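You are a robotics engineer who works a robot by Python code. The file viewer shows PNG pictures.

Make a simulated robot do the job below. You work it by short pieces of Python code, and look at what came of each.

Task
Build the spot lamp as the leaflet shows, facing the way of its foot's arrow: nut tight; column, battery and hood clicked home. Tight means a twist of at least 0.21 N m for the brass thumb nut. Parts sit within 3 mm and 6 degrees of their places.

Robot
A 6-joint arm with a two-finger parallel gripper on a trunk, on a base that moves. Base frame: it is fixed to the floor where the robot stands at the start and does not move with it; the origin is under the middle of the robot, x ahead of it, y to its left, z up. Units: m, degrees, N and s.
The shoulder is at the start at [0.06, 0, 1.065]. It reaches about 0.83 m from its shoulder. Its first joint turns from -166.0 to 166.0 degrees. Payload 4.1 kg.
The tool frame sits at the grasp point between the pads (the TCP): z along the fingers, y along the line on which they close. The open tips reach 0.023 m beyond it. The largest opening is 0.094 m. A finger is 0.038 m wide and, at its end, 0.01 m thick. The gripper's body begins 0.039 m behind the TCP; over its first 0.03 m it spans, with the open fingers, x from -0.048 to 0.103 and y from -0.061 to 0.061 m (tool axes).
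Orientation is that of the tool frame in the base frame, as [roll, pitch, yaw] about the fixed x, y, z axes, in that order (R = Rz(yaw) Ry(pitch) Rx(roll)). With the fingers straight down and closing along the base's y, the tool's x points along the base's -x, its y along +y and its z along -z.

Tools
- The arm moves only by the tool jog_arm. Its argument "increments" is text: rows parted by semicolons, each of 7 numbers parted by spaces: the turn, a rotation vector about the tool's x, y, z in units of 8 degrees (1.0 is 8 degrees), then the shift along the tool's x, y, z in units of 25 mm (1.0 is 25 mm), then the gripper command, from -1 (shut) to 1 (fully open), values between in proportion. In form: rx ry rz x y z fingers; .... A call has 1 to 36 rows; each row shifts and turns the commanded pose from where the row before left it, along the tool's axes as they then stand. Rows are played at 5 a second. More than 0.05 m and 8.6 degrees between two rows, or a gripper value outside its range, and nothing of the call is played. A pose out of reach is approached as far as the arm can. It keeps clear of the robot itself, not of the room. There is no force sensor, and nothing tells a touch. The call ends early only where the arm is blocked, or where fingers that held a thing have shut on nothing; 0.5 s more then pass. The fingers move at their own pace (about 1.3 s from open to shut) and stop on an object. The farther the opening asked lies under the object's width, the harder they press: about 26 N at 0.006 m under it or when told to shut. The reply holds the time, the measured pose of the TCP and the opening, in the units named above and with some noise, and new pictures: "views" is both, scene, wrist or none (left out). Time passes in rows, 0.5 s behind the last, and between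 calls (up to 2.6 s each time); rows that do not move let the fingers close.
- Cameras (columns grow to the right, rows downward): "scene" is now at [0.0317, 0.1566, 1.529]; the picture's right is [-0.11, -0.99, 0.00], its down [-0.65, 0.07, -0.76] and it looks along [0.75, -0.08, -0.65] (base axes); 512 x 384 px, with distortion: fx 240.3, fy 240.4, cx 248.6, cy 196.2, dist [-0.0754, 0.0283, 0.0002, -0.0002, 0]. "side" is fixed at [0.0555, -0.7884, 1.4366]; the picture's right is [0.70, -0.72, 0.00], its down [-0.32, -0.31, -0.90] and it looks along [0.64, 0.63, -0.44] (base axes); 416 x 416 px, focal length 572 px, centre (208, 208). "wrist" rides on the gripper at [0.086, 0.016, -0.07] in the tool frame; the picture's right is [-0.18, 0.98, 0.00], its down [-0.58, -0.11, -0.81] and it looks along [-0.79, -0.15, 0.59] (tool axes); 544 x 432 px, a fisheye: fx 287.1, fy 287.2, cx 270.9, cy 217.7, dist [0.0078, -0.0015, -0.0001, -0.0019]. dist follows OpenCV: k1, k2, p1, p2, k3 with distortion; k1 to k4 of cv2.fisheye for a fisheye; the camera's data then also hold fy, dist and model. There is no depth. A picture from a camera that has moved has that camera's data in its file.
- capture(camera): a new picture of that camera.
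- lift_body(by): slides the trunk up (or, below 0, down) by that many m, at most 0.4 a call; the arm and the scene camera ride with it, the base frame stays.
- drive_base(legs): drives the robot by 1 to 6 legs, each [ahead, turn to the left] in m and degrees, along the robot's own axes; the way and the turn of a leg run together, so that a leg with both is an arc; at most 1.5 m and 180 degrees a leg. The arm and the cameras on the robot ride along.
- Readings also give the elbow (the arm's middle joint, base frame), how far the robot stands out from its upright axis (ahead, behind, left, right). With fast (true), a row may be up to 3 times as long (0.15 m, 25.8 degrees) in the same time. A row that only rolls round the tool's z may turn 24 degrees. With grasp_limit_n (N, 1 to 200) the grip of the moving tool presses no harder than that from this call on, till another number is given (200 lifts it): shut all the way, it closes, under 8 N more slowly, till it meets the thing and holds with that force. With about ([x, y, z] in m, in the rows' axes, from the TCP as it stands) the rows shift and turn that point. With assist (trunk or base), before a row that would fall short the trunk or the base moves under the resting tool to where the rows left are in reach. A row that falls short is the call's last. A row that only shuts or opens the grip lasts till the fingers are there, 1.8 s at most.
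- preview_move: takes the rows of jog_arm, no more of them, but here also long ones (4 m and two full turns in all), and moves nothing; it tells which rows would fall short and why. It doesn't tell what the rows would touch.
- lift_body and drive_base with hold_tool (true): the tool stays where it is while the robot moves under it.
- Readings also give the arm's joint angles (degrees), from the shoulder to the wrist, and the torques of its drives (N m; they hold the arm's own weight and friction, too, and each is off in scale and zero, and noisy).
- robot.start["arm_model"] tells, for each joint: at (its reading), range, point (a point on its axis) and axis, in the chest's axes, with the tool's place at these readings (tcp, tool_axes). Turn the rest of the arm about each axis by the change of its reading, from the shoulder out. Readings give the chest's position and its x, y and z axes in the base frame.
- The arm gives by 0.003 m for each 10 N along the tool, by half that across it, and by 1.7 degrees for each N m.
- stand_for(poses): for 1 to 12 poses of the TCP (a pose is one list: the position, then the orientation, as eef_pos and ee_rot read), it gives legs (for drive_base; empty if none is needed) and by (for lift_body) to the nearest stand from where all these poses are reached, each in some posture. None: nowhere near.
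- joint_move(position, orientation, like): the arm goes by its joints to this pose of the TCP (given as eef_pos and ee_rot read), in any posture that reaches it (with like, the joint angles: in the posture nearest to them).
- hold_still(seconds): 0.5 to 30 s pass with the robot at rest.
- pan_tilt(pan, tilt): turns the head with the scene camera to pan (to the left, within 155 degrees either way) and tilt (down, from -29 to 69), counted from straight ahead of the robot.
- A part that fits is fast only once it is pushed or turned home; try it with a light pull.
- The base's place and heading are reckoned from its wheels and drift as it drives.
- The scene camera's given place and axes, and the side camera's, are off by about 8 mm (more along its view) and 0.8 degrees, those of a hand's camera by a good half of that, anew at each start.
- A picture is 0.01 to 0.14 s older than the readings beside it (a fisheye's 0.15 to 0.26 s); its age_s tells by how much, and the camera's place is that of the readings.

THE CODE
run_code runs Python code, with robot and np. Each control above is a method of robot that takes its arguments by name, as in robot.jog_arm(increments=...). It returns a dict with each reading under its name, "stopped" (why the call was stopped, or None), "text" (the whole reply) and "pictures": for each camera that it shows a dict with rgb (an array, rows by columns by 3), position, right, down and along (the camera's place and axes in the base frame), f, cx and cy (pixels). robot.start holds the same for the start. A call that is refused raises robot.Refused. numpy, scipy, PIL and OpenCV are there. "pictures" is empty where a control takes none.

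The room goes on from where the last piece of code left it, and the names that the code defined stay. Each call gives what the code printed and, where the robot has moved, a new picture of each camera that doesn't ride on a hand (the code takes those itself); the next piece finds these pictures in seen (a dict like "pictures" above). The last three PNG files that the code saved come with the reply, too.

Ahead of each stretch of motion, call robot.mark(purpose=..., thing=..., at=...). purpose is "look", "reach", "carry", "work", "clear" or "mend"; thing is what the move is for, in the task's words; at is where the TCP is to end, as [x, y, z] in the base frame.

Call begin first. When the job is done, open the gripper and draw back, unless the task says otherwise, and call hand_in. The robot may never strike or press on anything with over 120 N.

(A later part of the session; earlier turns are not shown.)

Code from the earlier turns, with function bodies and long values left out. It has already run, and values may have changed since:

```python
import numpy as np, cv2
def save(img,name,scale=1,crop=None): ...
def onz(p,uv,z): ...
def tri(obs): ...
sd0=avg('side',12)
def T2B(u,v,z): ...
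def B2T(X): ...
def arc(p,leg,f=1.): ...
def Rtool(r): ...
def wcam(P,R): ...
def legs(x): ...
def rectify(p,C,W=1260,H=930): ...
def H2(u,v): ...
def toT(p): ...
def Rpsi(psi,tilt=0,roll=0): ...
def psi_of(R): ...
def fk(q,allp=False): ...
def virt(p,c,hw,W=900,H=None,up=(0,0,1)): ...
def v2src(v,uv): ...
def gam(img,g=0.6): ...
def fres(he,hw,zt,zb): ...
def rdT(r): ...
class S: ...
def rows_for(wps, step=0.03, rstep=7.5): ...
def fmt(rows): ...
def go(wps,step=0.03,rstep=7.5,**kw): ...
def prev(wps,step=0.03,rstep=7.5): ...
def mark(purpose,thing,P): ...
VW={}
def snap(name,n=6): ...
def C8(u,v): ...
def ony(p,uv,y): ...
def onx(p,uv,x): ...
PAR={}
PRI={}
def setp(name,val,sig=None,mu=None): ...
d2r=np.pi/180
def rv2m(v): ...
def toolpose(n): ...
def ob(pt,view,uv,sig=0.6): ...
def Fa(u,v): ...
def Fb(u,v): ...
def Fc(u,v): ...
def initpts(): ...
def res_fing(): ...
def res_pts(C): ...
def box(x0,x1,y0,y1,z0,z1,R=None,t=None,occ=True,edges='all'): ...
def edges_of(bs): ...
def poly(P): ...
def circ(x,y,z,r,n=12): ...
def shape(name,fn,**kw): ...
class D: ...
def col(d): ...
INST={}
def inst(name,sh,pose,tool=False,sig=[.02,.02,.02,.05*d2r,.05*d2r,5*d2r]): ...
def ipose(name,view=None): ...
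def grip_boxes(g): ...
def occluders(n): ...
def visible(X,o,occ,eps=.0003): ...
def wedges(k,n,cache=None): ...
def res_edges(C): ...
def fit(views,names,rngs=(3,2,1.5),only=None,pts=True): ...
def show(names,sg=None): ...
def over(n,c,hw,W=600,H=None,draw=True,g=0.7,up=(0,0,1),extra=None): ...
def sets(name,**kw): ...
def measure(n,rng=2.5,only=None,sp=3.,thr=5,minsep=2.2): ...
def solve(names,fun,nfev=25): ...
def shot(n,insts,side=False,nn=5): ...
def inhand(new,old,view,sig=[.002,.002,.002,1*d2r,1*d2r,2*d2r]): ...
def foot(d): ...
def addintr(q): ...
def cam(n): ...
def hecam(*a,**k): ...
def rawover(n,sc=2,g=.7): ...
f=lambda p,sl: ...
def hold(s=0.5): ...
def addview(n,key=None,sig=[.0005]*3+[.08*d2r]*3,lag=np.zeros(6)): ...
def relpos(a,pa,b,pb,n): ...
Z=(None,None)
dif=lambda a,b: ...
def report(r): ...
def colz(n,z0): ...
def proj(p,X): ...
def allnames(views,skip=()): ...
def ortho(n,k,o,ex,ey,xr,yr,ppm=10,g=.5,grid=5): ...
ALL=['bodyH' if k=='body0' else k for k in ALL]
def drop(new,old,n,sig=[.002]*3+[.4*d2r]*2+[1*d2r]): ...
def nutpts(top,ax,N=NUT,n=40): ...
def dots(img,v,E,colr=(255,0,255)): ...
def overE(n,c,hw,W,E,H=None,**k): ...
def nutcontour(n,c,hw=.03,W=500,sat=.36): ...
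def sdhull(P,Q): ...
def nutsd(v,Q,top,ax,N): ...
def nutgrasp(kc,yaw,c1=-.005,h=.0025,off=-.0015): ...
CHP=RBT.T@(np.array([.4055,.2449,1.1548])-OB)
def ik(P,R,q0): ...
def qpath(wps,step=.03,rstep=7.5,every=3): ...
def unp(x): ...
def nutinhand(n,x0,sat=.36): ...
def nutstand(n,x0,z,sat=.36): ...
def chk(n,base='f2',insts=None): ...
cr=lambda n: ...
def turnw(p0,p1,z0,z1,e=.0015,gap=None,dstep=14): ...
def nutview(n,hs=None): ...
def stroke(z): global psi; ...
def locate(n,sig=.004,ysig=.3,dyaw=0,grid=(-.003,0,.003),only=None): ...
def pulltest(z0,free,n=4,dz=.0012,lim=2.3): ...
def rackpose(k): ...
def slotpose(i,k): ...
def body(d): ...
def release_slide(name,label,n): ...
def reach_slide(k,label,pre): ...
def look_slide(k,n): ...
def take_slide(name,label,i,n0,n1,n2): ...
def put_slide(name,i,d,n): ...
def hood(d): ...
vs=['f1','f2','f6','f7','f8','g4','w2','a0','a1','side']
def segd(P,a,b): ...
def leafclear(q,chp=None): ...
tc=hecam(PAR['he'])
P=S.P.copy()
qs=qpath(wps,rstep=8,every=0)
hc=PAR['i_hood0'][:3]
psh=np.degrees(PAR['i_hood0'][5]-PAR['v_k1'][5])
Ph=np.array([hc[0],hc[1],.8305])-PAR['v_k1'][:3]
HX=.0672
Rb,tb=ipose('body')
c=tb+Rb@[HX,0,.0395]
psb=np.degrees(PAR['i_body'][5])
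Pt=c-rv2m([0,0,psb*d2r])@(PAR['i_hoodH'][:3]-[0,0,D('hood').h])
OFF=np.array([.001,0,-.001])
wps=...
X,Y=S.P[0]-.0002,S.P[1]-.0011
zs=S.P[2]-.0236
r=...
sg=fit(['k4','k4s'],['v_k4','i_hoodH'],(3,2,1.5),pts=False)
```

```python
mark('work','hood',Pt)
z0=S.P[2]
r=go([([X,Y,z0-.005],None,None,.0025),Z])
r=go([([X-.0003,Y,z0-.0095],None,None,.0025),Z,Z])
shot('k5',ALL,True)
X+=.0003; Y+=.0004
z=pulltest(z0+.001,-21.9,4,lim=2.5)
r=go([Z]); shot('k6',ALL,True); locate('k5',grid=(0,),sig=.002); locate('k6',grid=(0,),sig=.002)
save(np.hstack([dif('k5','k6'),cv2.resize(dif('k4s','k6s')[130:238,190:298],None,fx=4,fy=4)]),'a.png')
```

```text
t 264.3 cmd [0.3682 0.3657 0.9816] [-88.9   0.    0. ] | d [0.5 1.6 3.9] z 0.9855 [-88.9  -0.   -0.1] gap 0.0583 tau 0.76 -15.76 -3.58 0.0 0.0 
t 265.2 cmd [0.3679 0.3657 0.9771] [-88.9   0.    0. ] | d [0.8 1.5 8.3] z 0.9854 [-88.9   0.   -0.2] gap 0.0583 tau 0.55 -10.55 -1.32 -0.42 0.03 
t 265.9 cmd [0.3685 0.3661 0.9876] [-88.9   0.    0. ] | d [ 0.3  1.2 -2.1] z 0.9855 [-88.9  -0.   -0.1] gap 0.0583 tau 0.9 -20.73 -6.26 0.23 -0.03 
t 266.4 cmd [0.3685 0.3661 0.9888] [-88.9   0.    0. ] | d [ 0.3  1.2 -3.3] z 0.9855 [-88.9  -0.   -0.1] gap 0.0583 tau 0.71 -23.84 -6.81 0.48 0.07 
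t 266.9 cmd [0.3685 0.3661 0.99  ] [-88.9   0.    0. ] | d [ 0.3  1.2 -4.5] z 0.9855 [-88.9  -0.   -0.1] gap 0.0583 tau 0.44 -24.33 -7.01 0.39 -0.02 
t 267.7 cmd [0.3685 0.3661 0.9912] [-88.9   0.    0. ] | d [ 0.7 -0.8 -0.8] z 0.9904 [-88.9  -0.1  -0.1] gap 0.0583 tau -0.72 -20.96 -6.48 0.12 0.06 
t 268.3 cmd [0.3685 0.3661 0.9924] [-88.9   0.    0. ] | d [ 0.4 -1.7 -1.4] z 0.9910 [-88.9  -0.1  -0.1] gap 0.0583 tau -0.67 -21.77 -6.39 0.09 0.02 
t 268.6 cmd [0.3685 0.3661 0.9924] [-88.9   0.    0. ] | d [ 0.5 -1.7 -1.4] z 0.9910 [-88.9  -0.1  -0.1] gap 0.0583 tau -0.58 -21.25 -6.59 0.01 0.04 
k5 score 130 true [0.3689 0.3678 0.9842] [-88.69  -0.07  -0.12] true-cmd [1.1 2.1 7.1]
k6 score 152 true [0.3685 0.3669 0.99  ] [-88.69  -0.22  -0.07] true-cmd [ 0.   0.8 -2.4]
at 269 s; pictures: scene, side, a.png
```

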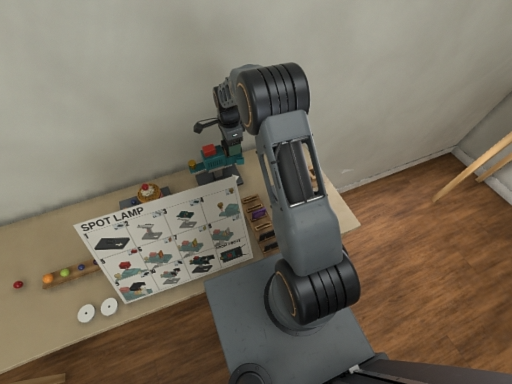

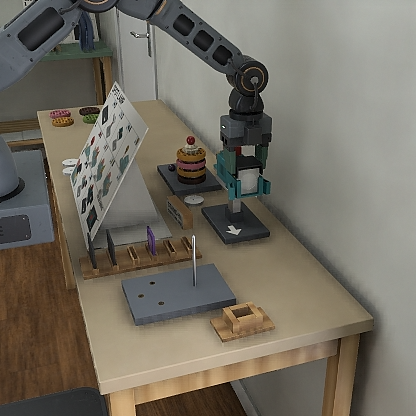

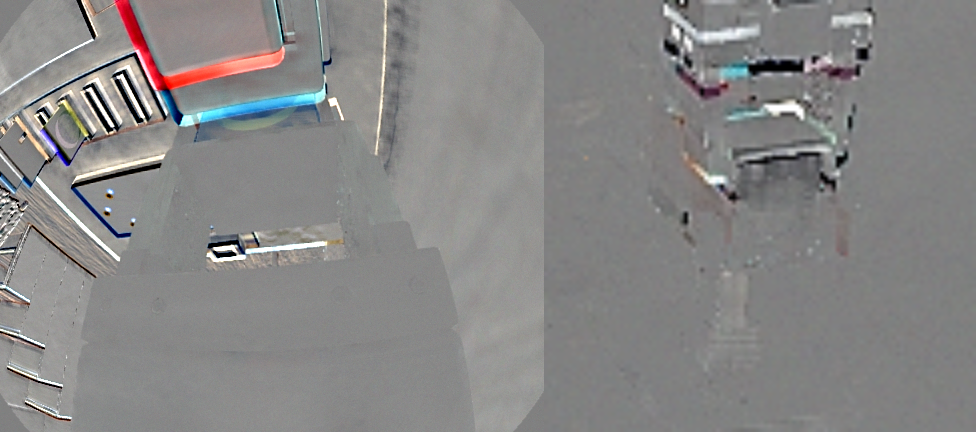

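```python
mark('mend','hood',Pt)
X=.3688; Y=.3658
r=go([([X,Y,1.009],None,None,.008),([X,Y,.993],None,None,.004),([X,Y,.9866],None,None,.003),Z])
mark('work','hood',Pt)
r=go([([X-.0003,Y,.977],None,None,.0025),Z,Z])
shot('k7',ALL,True)
r=go([([X,Y+.0003,.9874],None,None,.006),Z])
r=go([([X,Y+.0003,.9887],None),Z,Z])
shot('k8',ALL,True); locate('k7',grid=(0,),sig=.002); locate('k8',grid=(0,),sig=.002)
fit(['k8'],['i_hoodH'],(2,1.5),pts=False); d=relpos('hoodH',[0,0,-D('hood').h],'body',[HX,0,.0395],'k8')
save(np.hstack([dif('k7','k8'),cv2.resize(dif('k4s','k8s')[130:238,190:298],None,fx=4,fy=4)]),'a.png')
```

```text
t 270.9 cmd [0.3688 0.3658 0.9866] [-88.9   0.    0. ] | d [ 1.1 -0.   0.6] z 0.9872 [-88.9   0.2  -0. ] gap 0.0583 tau 0.75 -21.21 -6.63 -0.33 0.02 
t 272.2 cmd [0.3685 0.3658 0.977 ] [-88.9   0.    0. ] | d [ 0.8 -0.4  8.1] z 0.9851 [-89.    0.2  -0.2] gap 0.0583 tau 2.01 -12.74 -2.23 -0.21 0.02 
t 272.9 cmd [0.3688 0.3661 0.9874] [-88.9   0.    0. ] | d [ 0.5 -0.6 -2.2] z 0.9852 [-89.    0.1  -0.1] gap 0.0583 tau 1.21 -22.03 -7.35 -0.27 0.0 
t 273.6 cmd [0.3688 0.3661 0.9887] [-88.9   0.    0. ] | d [ 0.5 -0.5 -3.5] z 0.9852 [-88.9   0.1   0. ] gap 0.0583 tau 1.37 -23.52 -7.91 -0.24 0.05 
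k7 score 130 true [0.3691 0.3677 0.9845] [-88.71  -0.02  -0.15] true-cmd [0.6 1.9 7.5]
k8 score 128 true [0.3691 0.3677 0.9845] [-88.72  -0.06  -0.04] true-cmd [ 0.3  1.6 -4.2]
n 169 rms 0.62
offset mm [-0.3  0.6 -0.3] rot [-0.43 -0.09  0.32]
at 274 s; pictures: scene, side, a.png
```

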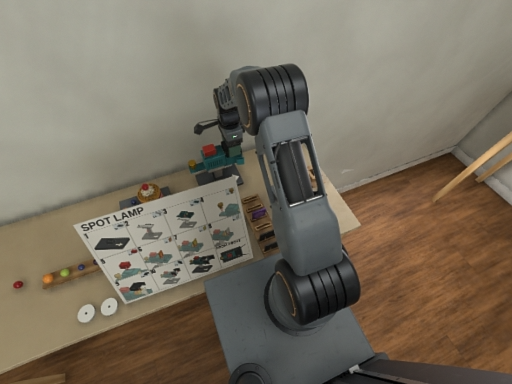

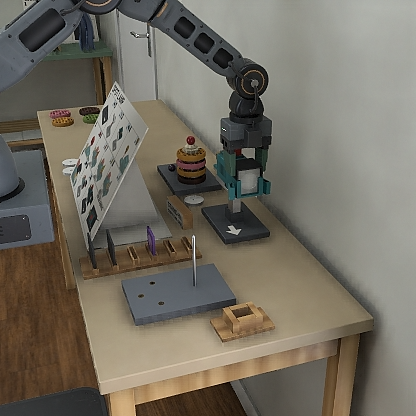

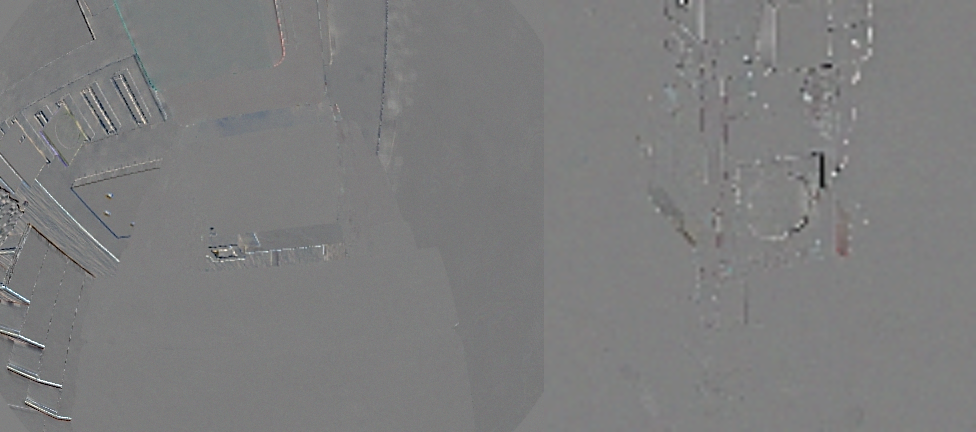

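```python
drop('hood','hoodH','k8'); mark('clear','hood',[.366,.35,1.032])
r=go([([X,Y+.0006,.9866],None),(None,None,.072),([X,Y+.0006,1.012],None,None,.013),([.366,.35,1.032],Rpsi(-84),None),Z,Z])
shot('l0',ALL,True); locate('l0',grid=(-.0015,.0015),sig=.0015)
a_=tri([(cam('h1'),H2(343,197)),(cam('b2'),H2(38,321)),(cam('d2'),H2(920,560))]); b_=tri([(cam('h1'),H2(676,140)),(cam('d2'),H2(981,566)),(cam('w2'),H2(695,55))]); print(a_,b_)
dc=(a_[0]+b_[0])/2
def door(d): return [box(-d.l,d.l,-d.t,d.t,-d.nz,0,edges='top'),box(-d.l,-d.l+d.n0,-d.t,d.t,-d.h,0,edges=[4,7]),box(-d.l+d.n1,d.l,-d.t,d.t,-d.h,0,edges=[5,6]),box(-d.l,-d.l+d.n0,-d.t,d.t,-d.h,-d.nz,edges=[5,6,8,10]),box(-d.l+d.n1,d.l,-d.t,d.t,-d.h,-d.nz,edges=[4,7,8,9,10])]
shape('door',door,l=(35,2),t=(1.8,.5),h=(52,3),n0=(20,2),n1=(26,2),nz=(28,3))
shape('rdoor',lambda d:[box(-D('door').l,D('door').l,-D('door').t,D('door').t,-.034,0,edges='nobot')],z=(0,1))
inst('door2','rdoor',[*dc,-89]); inst('door1','rdoor',[*(dc+[-.04,-.0007,0]),-89])
vs=['h1','b2','b3','c1','d1','w2','d2','side','g1']
for n in vs: VW[n]['inst']+=['door1','door2']
ALL+=['door1','door2']
sg=fit(vs,['i_door1','i_door2','s_door'],(4,3,2,1.5),only=['door1','door2'],pts=False); show(['i_door1','i_door2','s_door'],sg)
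save(np.vstack([np.hstack([over(n,dc-[.015,0,.02],.06,400,400,g=.45) for n in ('h1','d1','d2')]),np.hstack([ortho(n,'door2',[0,y,0],[1,0,0],[0,0,1],(-40,40),(-58,6),5,g=.4) for n,y in (('h1',-2),('b3',2),('d2',-2))])]),'a.png')
save(np.hstack([ortho(n,'body',[0,0,27],[0,1,0],[-1,0,0],(-50,50),(-104,-66),6) for n in ('h4','i4')]),'b.png')
```

```text
i_hood [368.8 367.4 975.7] [  0.     0.   -88.79] 
t 275.6 cmd [0.366 0.35  1.032] [-84.   0.   0.] | d [-0.4 -0.4 -0.2] z 1.0318 [-84.2   0.1  -0.3] gap 0.0721 tau -0.89 -20.34 -7.03 0.09 0.11 
l0 score 171 true [0.3673 0.3492 1.0304] [-84.05   0.01  -0.3 ] true-cmd [ 1.3 -0.8 -1.6]
(array([0.0692, 0.3108, 0.8639]), [np.float64(0.001682729414693179), np.float64(0.0010425458827633966), np.float64(0.0018527971610846914)]) (array([0.0659, 0.3802, 0.8638]), [np.float64(0.0008070050212349995), np.float64(0.0012663023214374589), np.float64(0.0016205292083614168)])
n 225 rms 0.56
i_door1 [ 28.2 345.3 864.3] [  0.    0.  -89.4] +-[0.1 0.1 0.2]
i_door2 [ 67.1 345.8 863.8] [  0.02   0.   -88.85] +-[0.1 0.1 0.2]
s_door l=35.3 t=1.9 h=52.0 n0=20.0 n1=26.0 nz=28.0
at 276 s; pictures: scene, side, a.png, b.png
```

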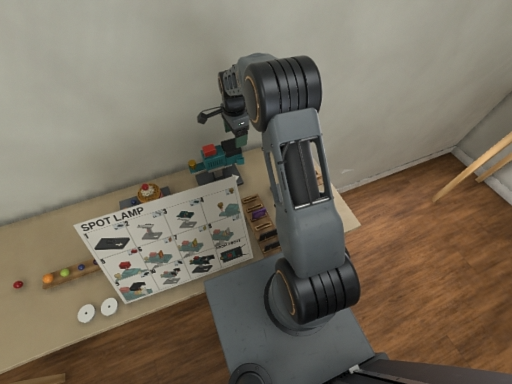

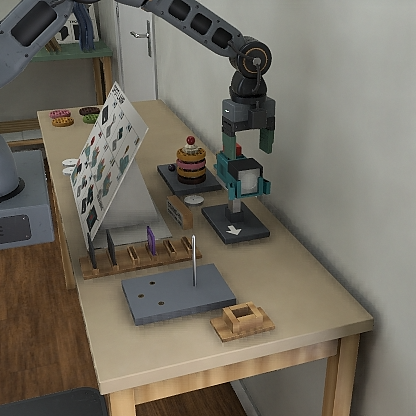

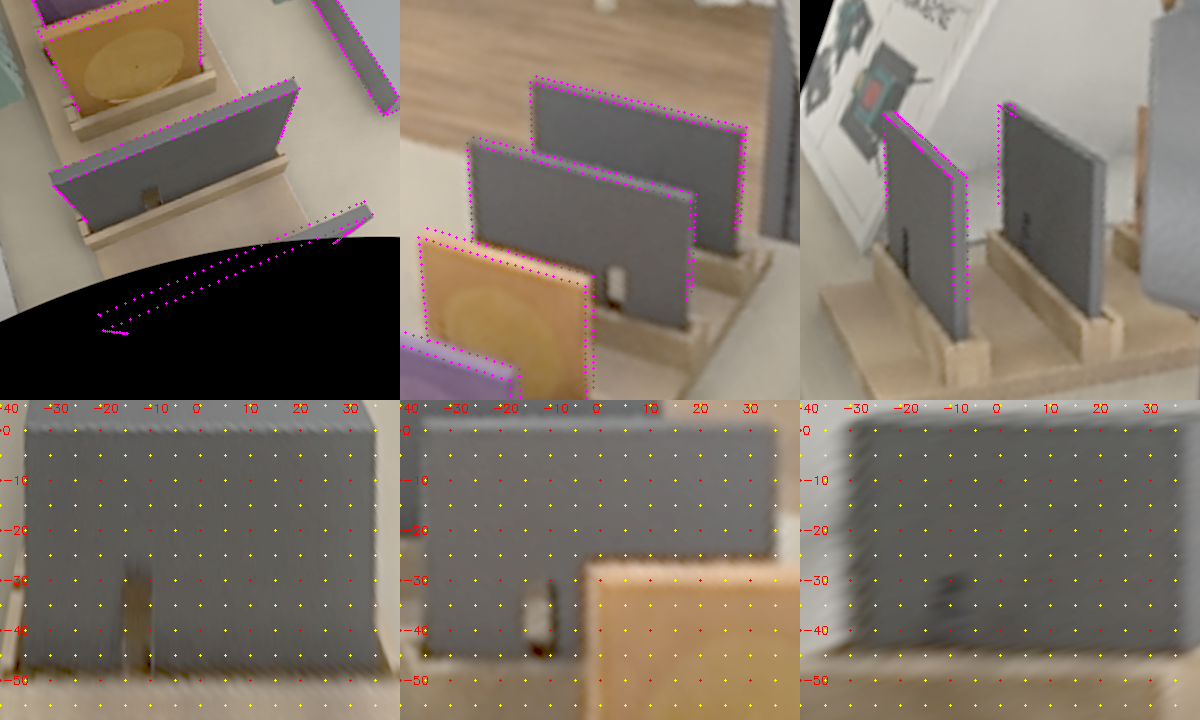

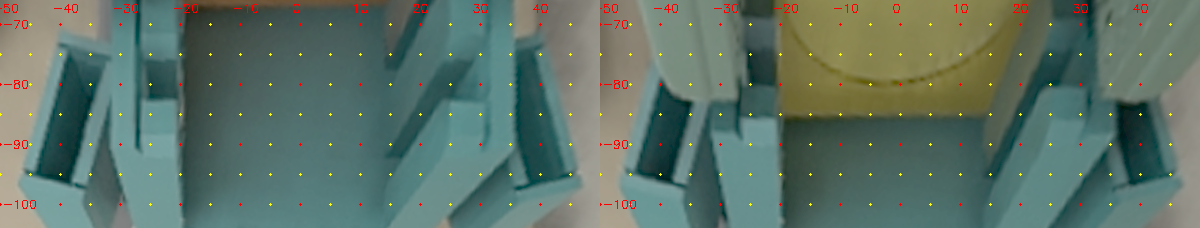

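```python
sets('door',l=(35,.3),t=(2,.2),h=(57,3),nz=(29,2))
def doorgrasp(k):
    p=PAR['i_'+k]; return np.array([p[0]+.012*np.cos(p[5]),p[1]+.012*np.sin(p[5]),p[2]+.005]),np.degrees(p[5])+180
Pd,psd=doorgrasp('door2'); mark('reach','first barn door',Pd)
P_before=rdT(S.r)[0]
r=robot.drive_base(legs=[[-.052,0]]); S.r=r; print(r['robot x, y, heading'],r['stopped'])
P,R=rdT(r); print(P-P_before,psi_of(R))
S.P=S.P+[*(P-P_before)[:2],0]; CHP=CHP+[*(P-P_before)[:2],0]
wps=[([.295,.29,1.02],Rpsi(-45),.03),([.23,.275,.99],Rpsi(12),.022),([.12,.305,.945],Rpsi(70)),(Pd+[.008,-.004,.045],Rpsi(psd-2)),(Pd+[0,0,.03],Rpsi(psd),None,.012),Z,Z]
prev(wps,rstep=8); r=go(wps,rstep=8)
shot('l1',ALL,True); locate('l1',sig=.004,ysig=.5)
save(np.hstack([over('l1',Pd-[0,0,.02],.05,500,500,g=.5),rawover('l1',2)[:500,200:900]]),'a.png')
```

```text
[0.3569, 0.2706, -28.3] None
[-0.0484 -0.0009 -0.0031] [-84.2003   0.1     -0.2   ]
28 every row is in reach
t 282.2 cmd [0.0674 0.3338 0.8988] [91.2  0.   0. ] | d [-1.2  2.2 -1.9] z 0.8969 [90.9 -0.   0.4] gap 0.0216 tau -0.45 -14.59 -2.26 0.13 0.02 
l1 score 197 true [0.0682 0.3361 0.8958] [90.7   0.16  0.31] true-cmd [ 0.9  2.3 -3. ]
at 282 s; pictures: scene, side, a.png
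```

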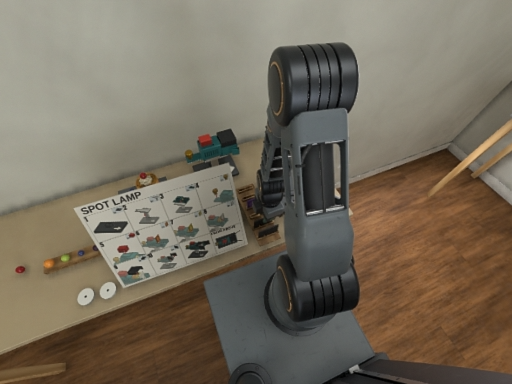

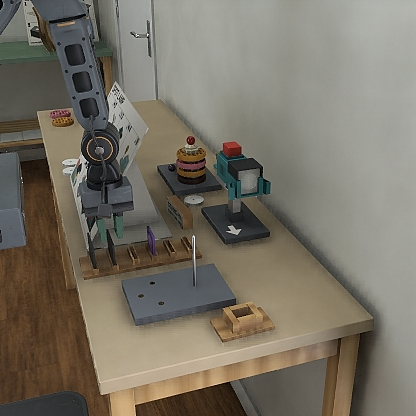

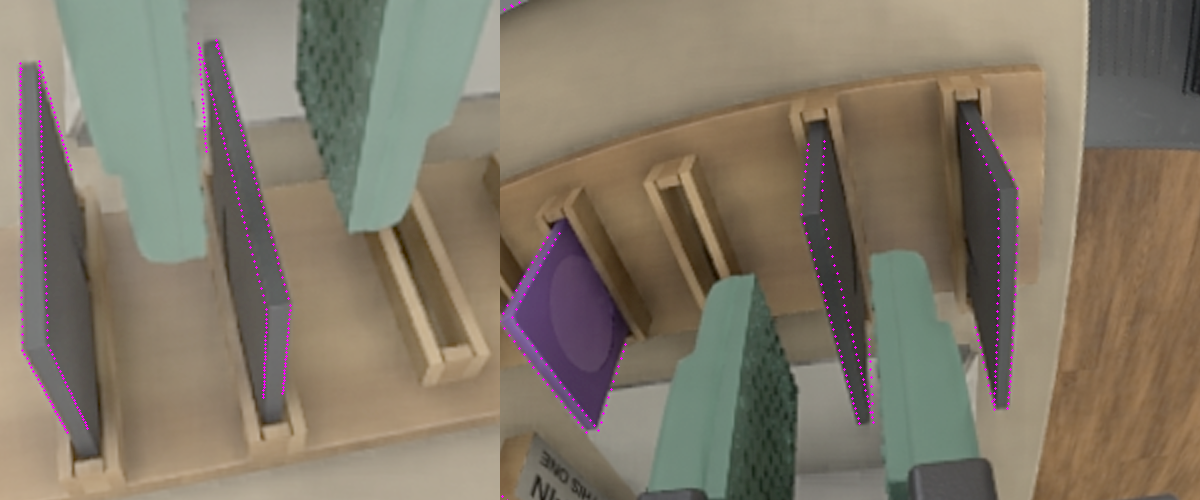

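```python
e=PAR['v_l1'][:3].copy(); S.P=S.P+e; S.R=Rpsi(90.75)
Pd=np.array([.0677,.3338,.869])
r=go([(Pd+[0,0,.02],Rpsi(psd),.018),(Pd,None,None,.007),(None,None,0.0),Z])
shot('l2',ALL); locate('l2',grid=(-.001,.002),sig=.003)
def holddoor(k,n):
    INST[k]=('door',False); inhand(k+'H',k,n,sig=[.001,.0001,.0007,.15*d2r,.5*d2r,.1*d2r]); INST[k]=('rdoor',False); ALL[:]=[k+'H' if x==k else x for x in ALL]
    for a in (PAR['i_'+k+'H'],PRI['i_'+k+'H'][0]): a[1]=0; a[3]=0; a[5]=np.pi
    show(['i_'+k+'H'])
holddoor('door2','l2')
def pocketpose(k,s):
    b=D('body'); Rb,tb=ipose('body'); c=tb+Rb@[b.dx,s*b.dy,b.dh]; ps=np.degrees(PAR['i_body'][5])+180+s*15
    return c-rv2m([0,0,ps*d2r])@(PAR['i_'+k][:3]+[.025,0,-D('door').h]),ps
Pp,psp=pocketpose('door2H',1); print(Pp,psp); mark('carry','first barn door',Pp-[0,0,.024])
wps=[(S.P+[0,0,.02],None,None,.007),(S.P+[.015,-.003,.06],None),([.2,.305,.985],Rpsi(96)),([.34,.28,1.025],Rpsi(102)),(Pp+[-.002,-.018,.024],Rpsi(psp),None,.025),(Pp+[0,0,.01],None,None,.01),Z,Z]
prev(wps); r=go(wps)
shot('l3',ALL,True); VW['l3s']['inst']=['door2H','body','hood','white']; locate('l3',sig=.003)
save(np.hstack([over('l3',Pp+[0,0,-.045],.06,600,600,g=.5),over('l3s',Pp+[0,0,-.04],.06,600,600,g=.5)]),'a.png')
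```

```text
t 284.5 cmd [0.0677 0.3338 0.869 ] [91.2  0.   0. ] | d [-1.2 -1.   0.2] z 0.8692 [91.4  0.   0.4] gap 0.0031 tau -0.9 -14.95 -1.73 0.06 0.02 
l2 score 180 true [0.0673 0.333  0.8686] [91.31 -0.02  0.34] true-cmd [-0.4 -0.8 -0.4]
i_door2H [12.8  0.  -4.8] [  0.    -0.02 180.  ] 
[0.4179 0.3124 1.001 ] 105.89470698457198
24 every row is in reach
t 289.4 cmd [0.4179 0.3124 1.011 ] [105.9   0.    0. ] | d [-2.3  1.   2.4] z 1.0134 [105.8   0.2   0.3] gap 0.0031 tau -0.84 -25.9 -7.36 0.05 0.02 
l3 score 203 true [0.415  0.3132 1.0104] [105.76   0.49   0.24] true-cmd [-2.9  0.8 -0.6]
at 289 s; pictures: scene, side, a.png
```

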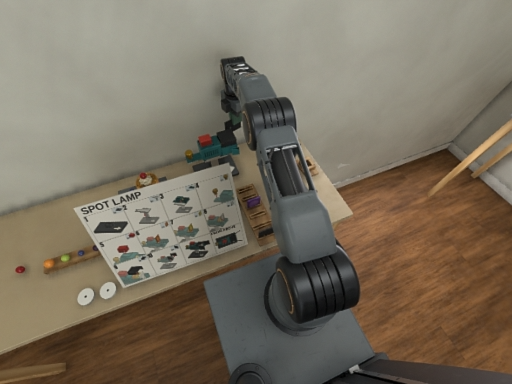

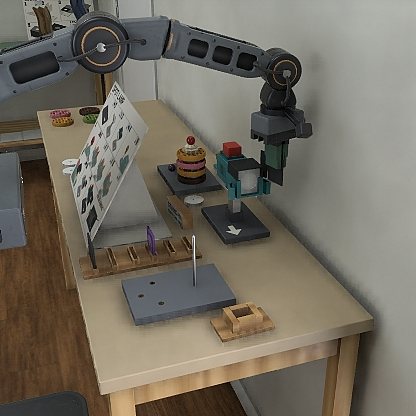

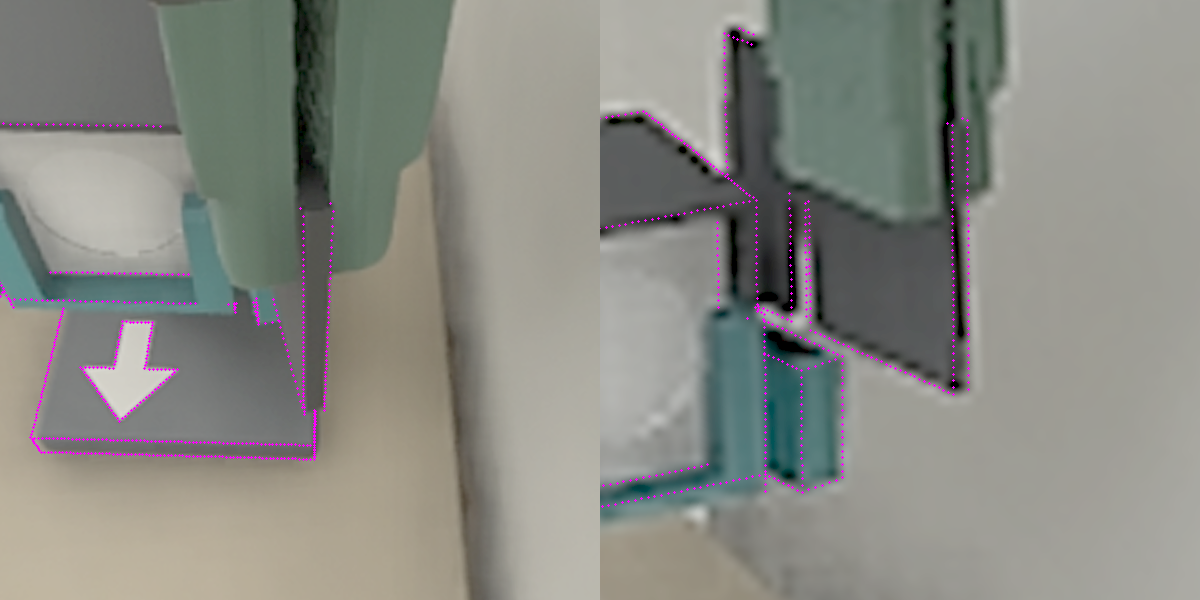

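```python
def dooroff(k,s,n,free=()):
    sg=fit([n,n+'s'],['v_'+n,'i_'+k]+list(free),(3,2,1.5),pts=False); show(['v_'+n,'i_'+k]+list(free),sg); b=D('body')
    return relpos(k,[-.025,0,-D('door').h],'body',[b.dx,s*b.dy,b.dh],n)
sets('door',n0=(20,.1),n1=(26,.1),nz=(29,.1),l=(35,.1),t=(2,.1),h=(57,1))
d=dooroff('door2H',1,'l3',['s_door'])
X,Y=S.P[0]-d[0],S.P[1]-d[1]
r=go([([X,Y,S.P[2]-d[2]+.0025],Rpsi(106.0,-.3,-.2),None,.004),Z,Z])
shot('l4',ALL,True); VW['l4s']['inst']=['door2H','body','hood','white']; locate('l4',grid=(-.0015,.0015),sig=.003)
d=dooroff('door2H',1,'l4')
save(np.hstack([over('l4',Pp+[0,0,-.055],.05,500,500,g=.5),over('l4s',Pp+[0,.02,-.055],.045,500,500,g=.5)]),'a.png')
```

```text
n 379 rms 0.63
v_l3 [-2.9  0.7 -0.8] [-0.33 -0.35 -0.13] +-[0.1 0.2 0.2]
i_door2H [13.  -0.  -4.4] [  0.02  -0.06 180.03] +-[0.3 0.1 0.5]
s_door l=35.0 t=1.9 h=57.0 n0=20.0 n1=26.0 nz=29.0
offset mm [-2.5  0.5  9.2] rot [-0.48 -0.49 14.9 ]
t 290.5 cmd [0.4204 0.3119 1.0043] [106.   -0.3  -0.2] | d [-1.5 -0.   0.6] z 1.0049 [106.   -0.2   0. ] gap 0.0031 tau -0.53 -26.15 -7.37 -0.04 0.07 
l4 score 200 true [0.4186 0.3121 1.0039] [105.75   0.11  -0.14] true-cmd [-1.8  0.2 -0.4]
n 368 rms 0.65
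v_l4 [-1.8  0.2 -0.4] [-0.38 -0.17 -0.25] +-[0.1 0.2 0.2]
i_door2H [13.  -0.  -4.5] [  0.03  -0.12 180.03] +-[0.3 0.1 0.4]
offset mm [ 0.6 -0.3  3. ] rot [-0.29 -0.07 14.89]
at 290 s; pictures: scene, side, a.png
```

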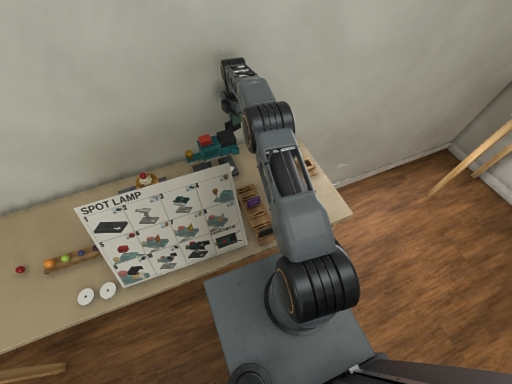

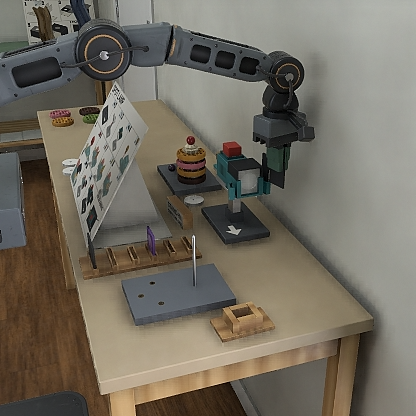

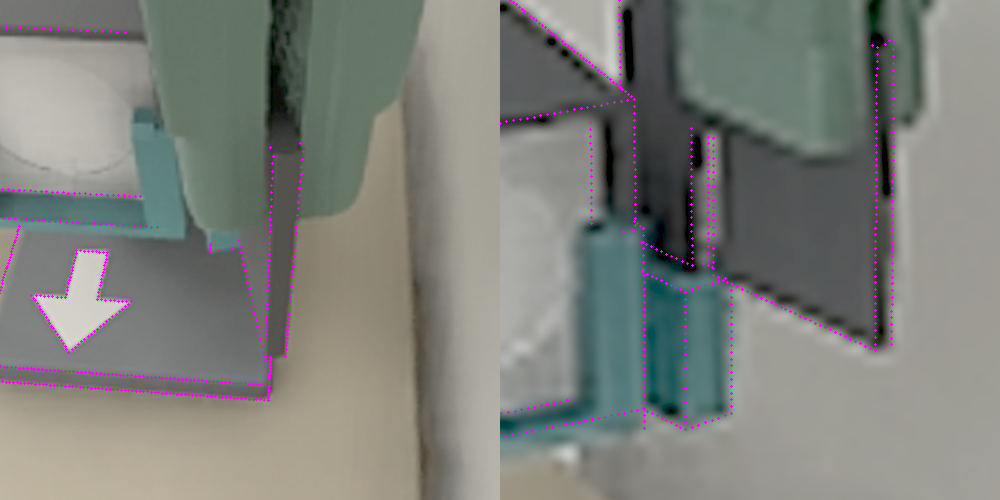

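```python
def put_door(k,s,d,n,free,ex=0):
    X,Y=S.P[0]-d[0]+ex,S.P[1]-d[1]; zm=S.P[2]-d[2]
    r=go([([X,Y,zm+.002],None),([X,Y,zm-.009],None,None,.0028),Z])
    if r['joint torques'][1]<free+2:
        z=zm-.023; r=go([([X,Y,z],None,None,.0047),Z])
        while r['joint torques'][1]<free+1.6 and z>zm-.030:
            z-=.0018; r=go([([X,Y,z],None),Z])
    shot(n,ALL,True); VW[n+'s']['inst']=[k,'body','hood','white']; locate(n,grid=(-.0015,.0015),sig=.003); d=dooroff(k,s,n)
    save(np.hstack([over(n,S.P+[0,0,-.04],.055,500,500,g=.5),over(n+'s',S.P+[0,.02,-.035],.055,500,500,g=.5)]),'a.png')
put_door('door2H',1,d,'l5',-26.1,-.0003)
```

```text
t 291.7 cmd [0.4195 0.3122 0.9923] [106.   -0.3  -0.2] | d [-1.4 -0.6  0.8] z 0.9931 [106.   -0.2   0. ] gap 0.0031 tau -0.61 -25.99 -7.26 -0.07 0.03 
t 293.2 cmd [0.4195 0.3122 0.9783] [106.   -0.3  -0.2] | d [-1.4 -0.9  2. ] z 0.9803 [106.2  -0.1   0.2] gap 0.0031 tau -0.56 -25.27 -6.71 0.09 -0.04 
t 293.7 cmd [0.4195 0.3122 0.9765] [106.   -0.3  -0.2] | d [-1.4 -0.8  3.5] z 0.9800 [106.2  -0.1   0.2] gap 0.0031 tau -0.74 -23.82 -6.93 0.09 -0.04 
l5 score 185 true [0.4171 0.3121 0.9775] [106.14   0.15  -0.1 ] true-cmd [-2.3 -0.   1. ]
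n 348 rms 0.69
v_l5 [-2.3 -0.   1. ] [-0.4  -0.22  0.14] +-[0.1 0.2 0.2]
i_door2H [12.8 -0.  -4.4] [  0.02  -0.18 180.02] +-[0.3 0.1 0.4]
offset mm [ -0.9  -0.6 -23.3] rot [-0.38 -0.13 15.26]
at 294 s; pictures: scene, side, a.png
```

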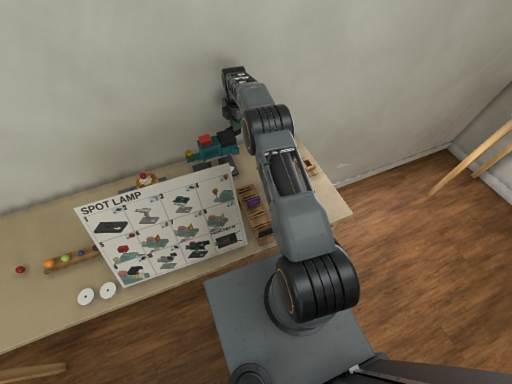

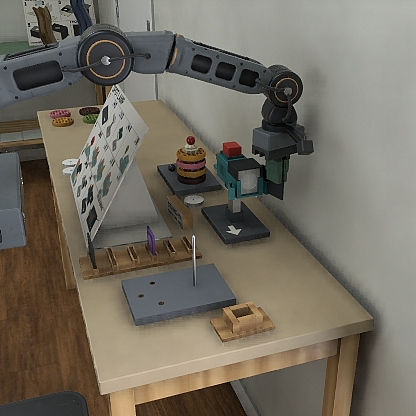

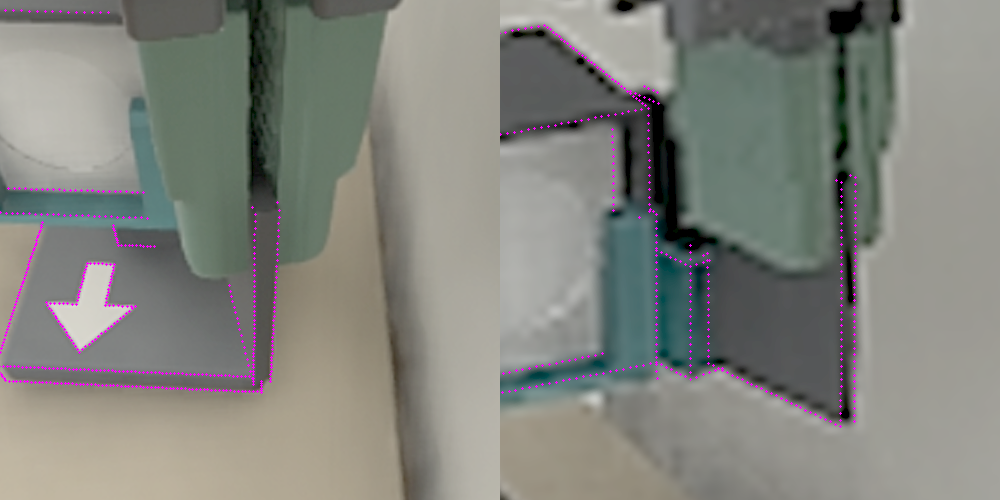

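```python
drop('doorA','door2H','l5'); mark('clear','first barn door',S.P+[0,-.01,.04]); P=S.P.copy()
r=go([(P+[0,0,.0015],None),(None,None,.016),(P+[0,0,.028],None,None,.01),(P+[-.008,-.012,.042],Rpsi(104),.02)])
Pd=np.array([.0280,.3333,.869]); psd=90.8; mark('reach','second barn door',Pd)
wps=[([.33,.285,1.015],Rpsi(101)),([.15,.305,.955],Rpsi(95)),(Pd+[.02,-.005,.048],Rpsi(psd)),(Pd+[0,0,.027],None,None,.012),Z,Z]
prev(wps); r=go(wps)
shot('m1',ALL,True); locate('m1',sig=.003,grid=(-.002,0,.002))
save(np.hstack([over('m1',Pd-[0,0,.02],.05,500,500,g=.5),over('m1s',[.39,.35,.95],.08,500,500,g=.5)]),'a.png')
```

```text
i_doorA [413.6 324.4 973.1] [  0.     0.   -73.84] 
t 296.4 cmd [0.4115 0.3002 1.0185] [104.   0.   0.] | d [-3.4 -1.2  1.4] z 1.0199 [104.2  -0.1   0. ] gap 0.0201 tau -0.58 -24.91 -7.49 0.08 0.0 
19 every row is in reach
t 300.3 cmd [0.028  0.3333 0.896 ] [90.8 -0.  -0. ] | d [-2.4 -0.   0.9] z 0.8969 [90.9 -0.1  0.2] gap 0.0201 tau -0.55 -13.53 -1.54 0.11 0.06 
m1 score 152 true [0.0284 0.3341 0.8949] [90.99 -0.09  0.14] true-cmd [ 0.4  0.8 -1.1]
at 300 s; pictures: scene, side, a.png
```

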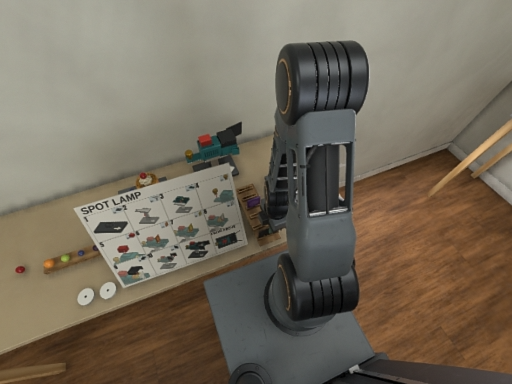

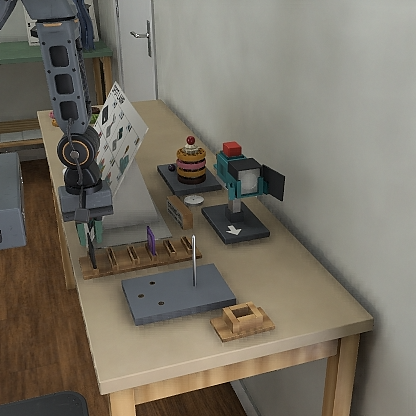

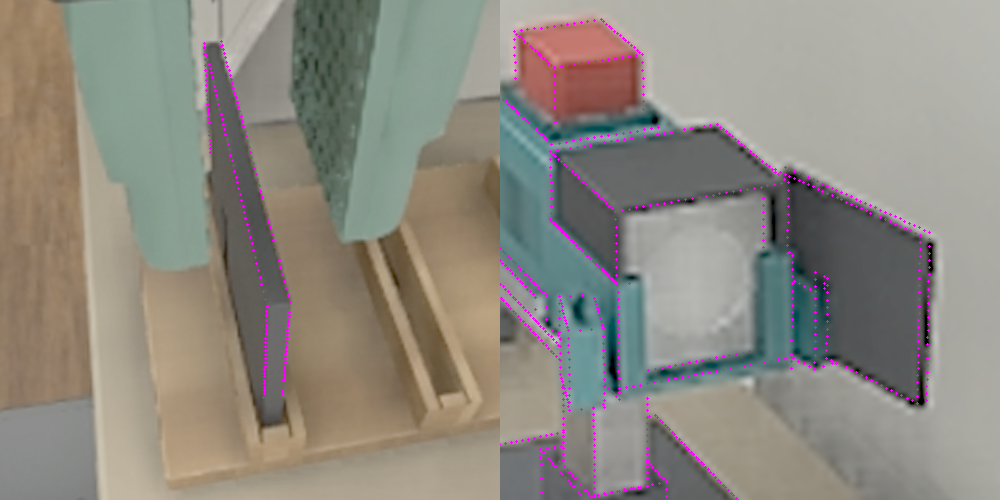

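```python
r=go([(Pd+[0,-.0005,.018],None,.018),(Pd+[0,-.0003,.0007],None,None,.007),(None,None,0.0),Z])
shot('m2',ALL); locate('m2',grid=(-.001,.002),sig=.003)
holddoor('door1','m2')
Pp,psp=pocketpose('door1H',-1); print(Pp,psp); mark('carry','second barn door',Pp-[0,0,.023])
OFF=np.array([-.0018,0,-.0006])
wps=[(S.P+[0,0,.02],None,None,.007),(S.P+[.02,-.003,.055],None),([.13,.31,.965],Rpsi(86)),([.26,.29,1.015],Rpsi(79)),(Pp-OFF+[-.008,-.012,.02],Rpsi(psp,-.3,-.2),None,.025),(Pp-OFF+[0,0,.005],None,None,.008),Z,Z]
prev(wps); r=go(wps)
shot('m3',ALL,True); VW['m3s']['inst']=['door1H','body','hood','white']; locate('m3',sig=.003)
d=dooroff('door1H',-1,'m3')
save(np.hstack([over('m3',Pp+[0,0,-.05],.06,500,500,g=.5),over('m3s',Pp+[0,.02,-.05],.05,500,500,g=.5)]),'a.png')
```

```text
t 302.4 cmd [0.028  0.333  0.8697] [90.8 -0.  -0. ] | d [-0.7  1.3 -1.1] z 0.8686 [91.   0.1  0.2] gap 0.0029 tau -0.51 -13.86 -1.01 0.03 0.05 
m2 score 142 true [0.0277 0.3333 0.8686] [91.1   0.18  0.  ] true-cmd [-0.3  0.3 -1.1]
i_door1H [11.9  0.  -4.2] [  0.     0.18 180.  ] 
[0.3221 0.3117 1.0006] 75.89470698457198
22 every row is in reach
t 306.9 cmd [0.3239 0.3117 1.0062] [75.9 -0.3 -0.2] | d [-1.5  0.4  0.2] z 1.0064 [75.8 -0.3  0. ] gap 0.0029 tau -0.49 -21.92 -6.57 -0.02 0.01 
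m3 score 132 true [0.3223 0.3135 1.0048] [75.83  0.09  0.04] true-cmd [-1.5  1.8 -1.5]
n 251 rms 0.69
v_m3 [-1.7  1.7 -1.6] [-0.38 -0.15 -0.09] +-[0.3 0.2 0.1]
i_door1H [11.1 -0.1 -3.6] [  0.07  -0.01 180.05] +-[0.3 0.1 0.4]
offset mm [0.2 0.8 4.5] rot [ -0.14  -0.25 -15.03]
at 307 s; pictures: scene, side, a.png
```

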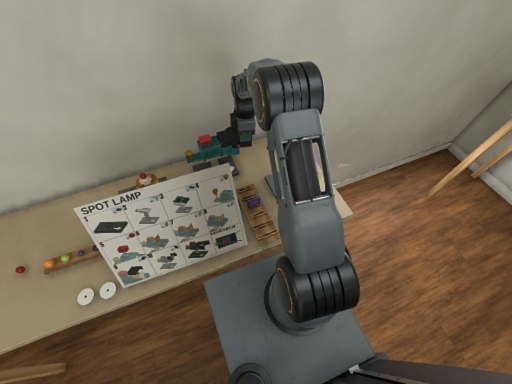

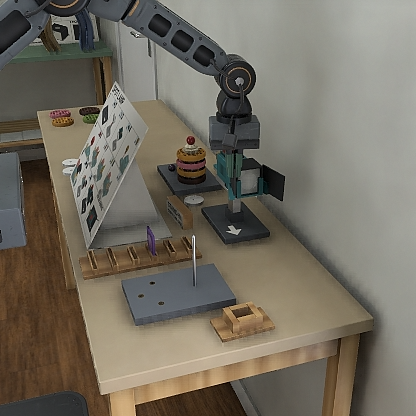

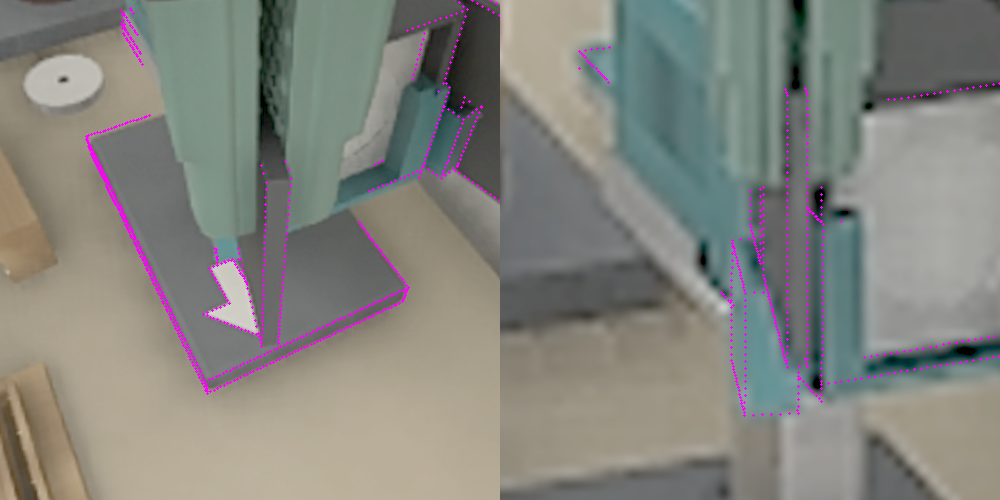

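```python
put_door('door1H',-1,d,'m4',-21.9)
```

```text
t 308.3 cmd [0.3237 0.3109 0.9927] [75.9 -0.3 -0.2] | d [-2.   0.4  0.5] z 0.9932 [75.8 -0.3  0. ] gap 0.0029 tau -0.41 -21.42 -6.87 0.11 0.01 
t 309.2 cmd [0.3237 0.3109 0.9787] [75.9 -0.3 -0.2] | d [-2.1  0.1 -0.7] z 0.9780 [75.8 -0.3 -0.1] gap 0.0029 tau -0.59 -22.22 -6.0 -0.03 0.04 
t 309.7 cmd [0.3237 0.3109 0.9769] [75.9 -0.3 -0.2] | d [-2.1  0.1  0.9] z 0.9778 [75.9 -0.3  0.1] gap 0.0029 tau -0.69 -20.91 -5.63 0.08 -0.01 
t 310.2 cmd [0.3237 0.3109 0.9751] [75.9 -0.3 -0.2] | d [-2.2  0.   2.6] z 0.9777 [75.9 -0.4  0.1] gap 0.0029 tau -0.86 -19.54 -5.01 0.02 0.0 
m4 score 137 true [0.3215 0.3121 0.977 ] [75.86 -0.1   0.19] true-cmd [-2.2  1.1  1.9]
n 245 rms 0.76
v_m4 [-2.3  1.1  1.9] [-0.27 -0.33 -0.03] +-[0.3 0.2 0.1]
i_door1H [11.1 -0.1 -3.7] [  0.07  -0.05 180.05] +-[0.3 0.1 0.5]
offset mm [ -0.4  -0.5 -23.1] rot [ -0.05  -0.4  -14.98]
at 310 s; pictures: scene, side, a.png
```

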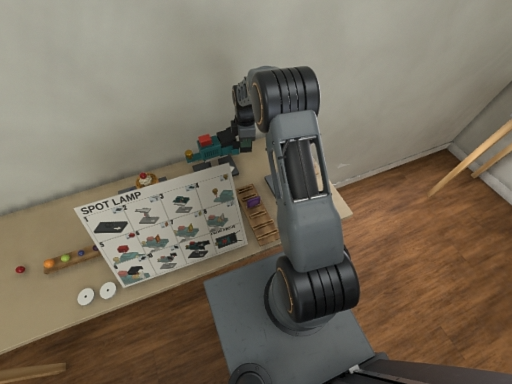

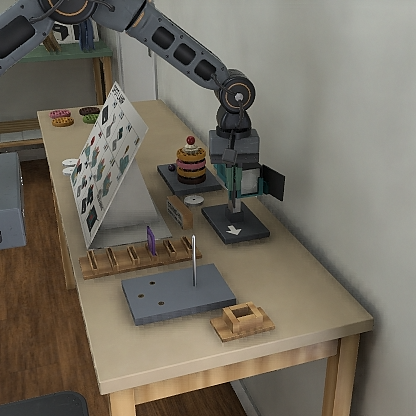

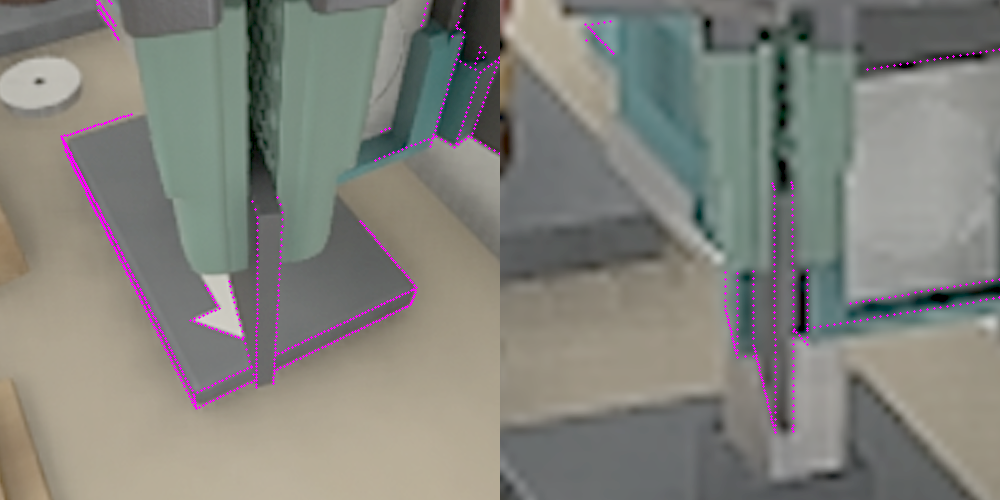

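```python
drop('doorB','door1H','m4'); Pe=np.array([.275,.25,1.10]); mark('clear','second barn door',Pe); P=S.P.copy()
r=go([(P+[0,0,.0018],None),(None,None,.016),(P+[0,0,.03],None,None,.01),(P+[-.01,-.015,.065],Rpsi(73),.094),(Pe,Rpsi(66)),Z,Z,Z])
shot('n1',ALL,True); locate('n1',sig=.003)
FIN=['doorA','doorB','hood','bat']
for k in FIN: PRI['i_'+k][1][:]=[.002]*3+[3*d2r]*3
VW['n1s']['inst']=FIN+['body','white','col','foot']
sg=fit(['n1','n1s'],['v_n1']+['i_'+k for k in FIN],(4,3,2,1.5),pts=False); b=D('body')
relpos('doorA',[-.025,0,-.057],'body',[b.dx,b.dy,.004],'n1'); relpos('doorB',[-.025,0,-.057],'body',[b.dx,-b.dy,.004],'n1'); relpos('hood',[0,0,-D('hood').h],'body',[HX,0,.0395],'n1'); relpos('bat',[0,0,-.024],'body',[b.bx,0,b.hh],'n1')
save(np.hstack([over('n1',[.368,.39,.93],.13,650,650,g=.6,draw=False),over('n1s',[.368,.39,.91],.13,650,650,g=.7,draw=False)]),'a.png')
save(np.hstack([cv2.resize(x[70:400,30:380],None,fx=1.8,fy=1.8) for x in (sd0['rgb'],VW['n1s']['rgb'])]),'b.png')
```

```text
i_doorB [324.3 322.9 973.3] [   0.      0.   -104.09] 
t 313.3 cmd [0.275 0.25  1.1  ] [66. -0. -0.] | d [-3.9  1.1 -0.6] z 1.0994 [66.2 -0.3 -0. ] gap 0.0938 tau -1.09 -18.82 -7.55 0.0 0.06 
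n1 score 271 true [0.2729 0.2525 1.0984] [66.21  0.06  0.11] true-cmd [-2.1  2.5 -1.6]
n 588 rms 0.52
offset mm [ 0.1 -0.1  0.1] rot [ 1.37 -0.16 13.83]
offset mm [ 0.2 -0.  -0. ] rot [  1.75  -0.19 -15.4 ]
offset mm [ 0.6  1.6 -1.4] rot [1.53 0.22 1.55]
offset mm [-0.5 -0.2  1.2] rot [  1.03   0.47 178.42]
at 313 s; pictures: scene, side, a.png, b.png
```

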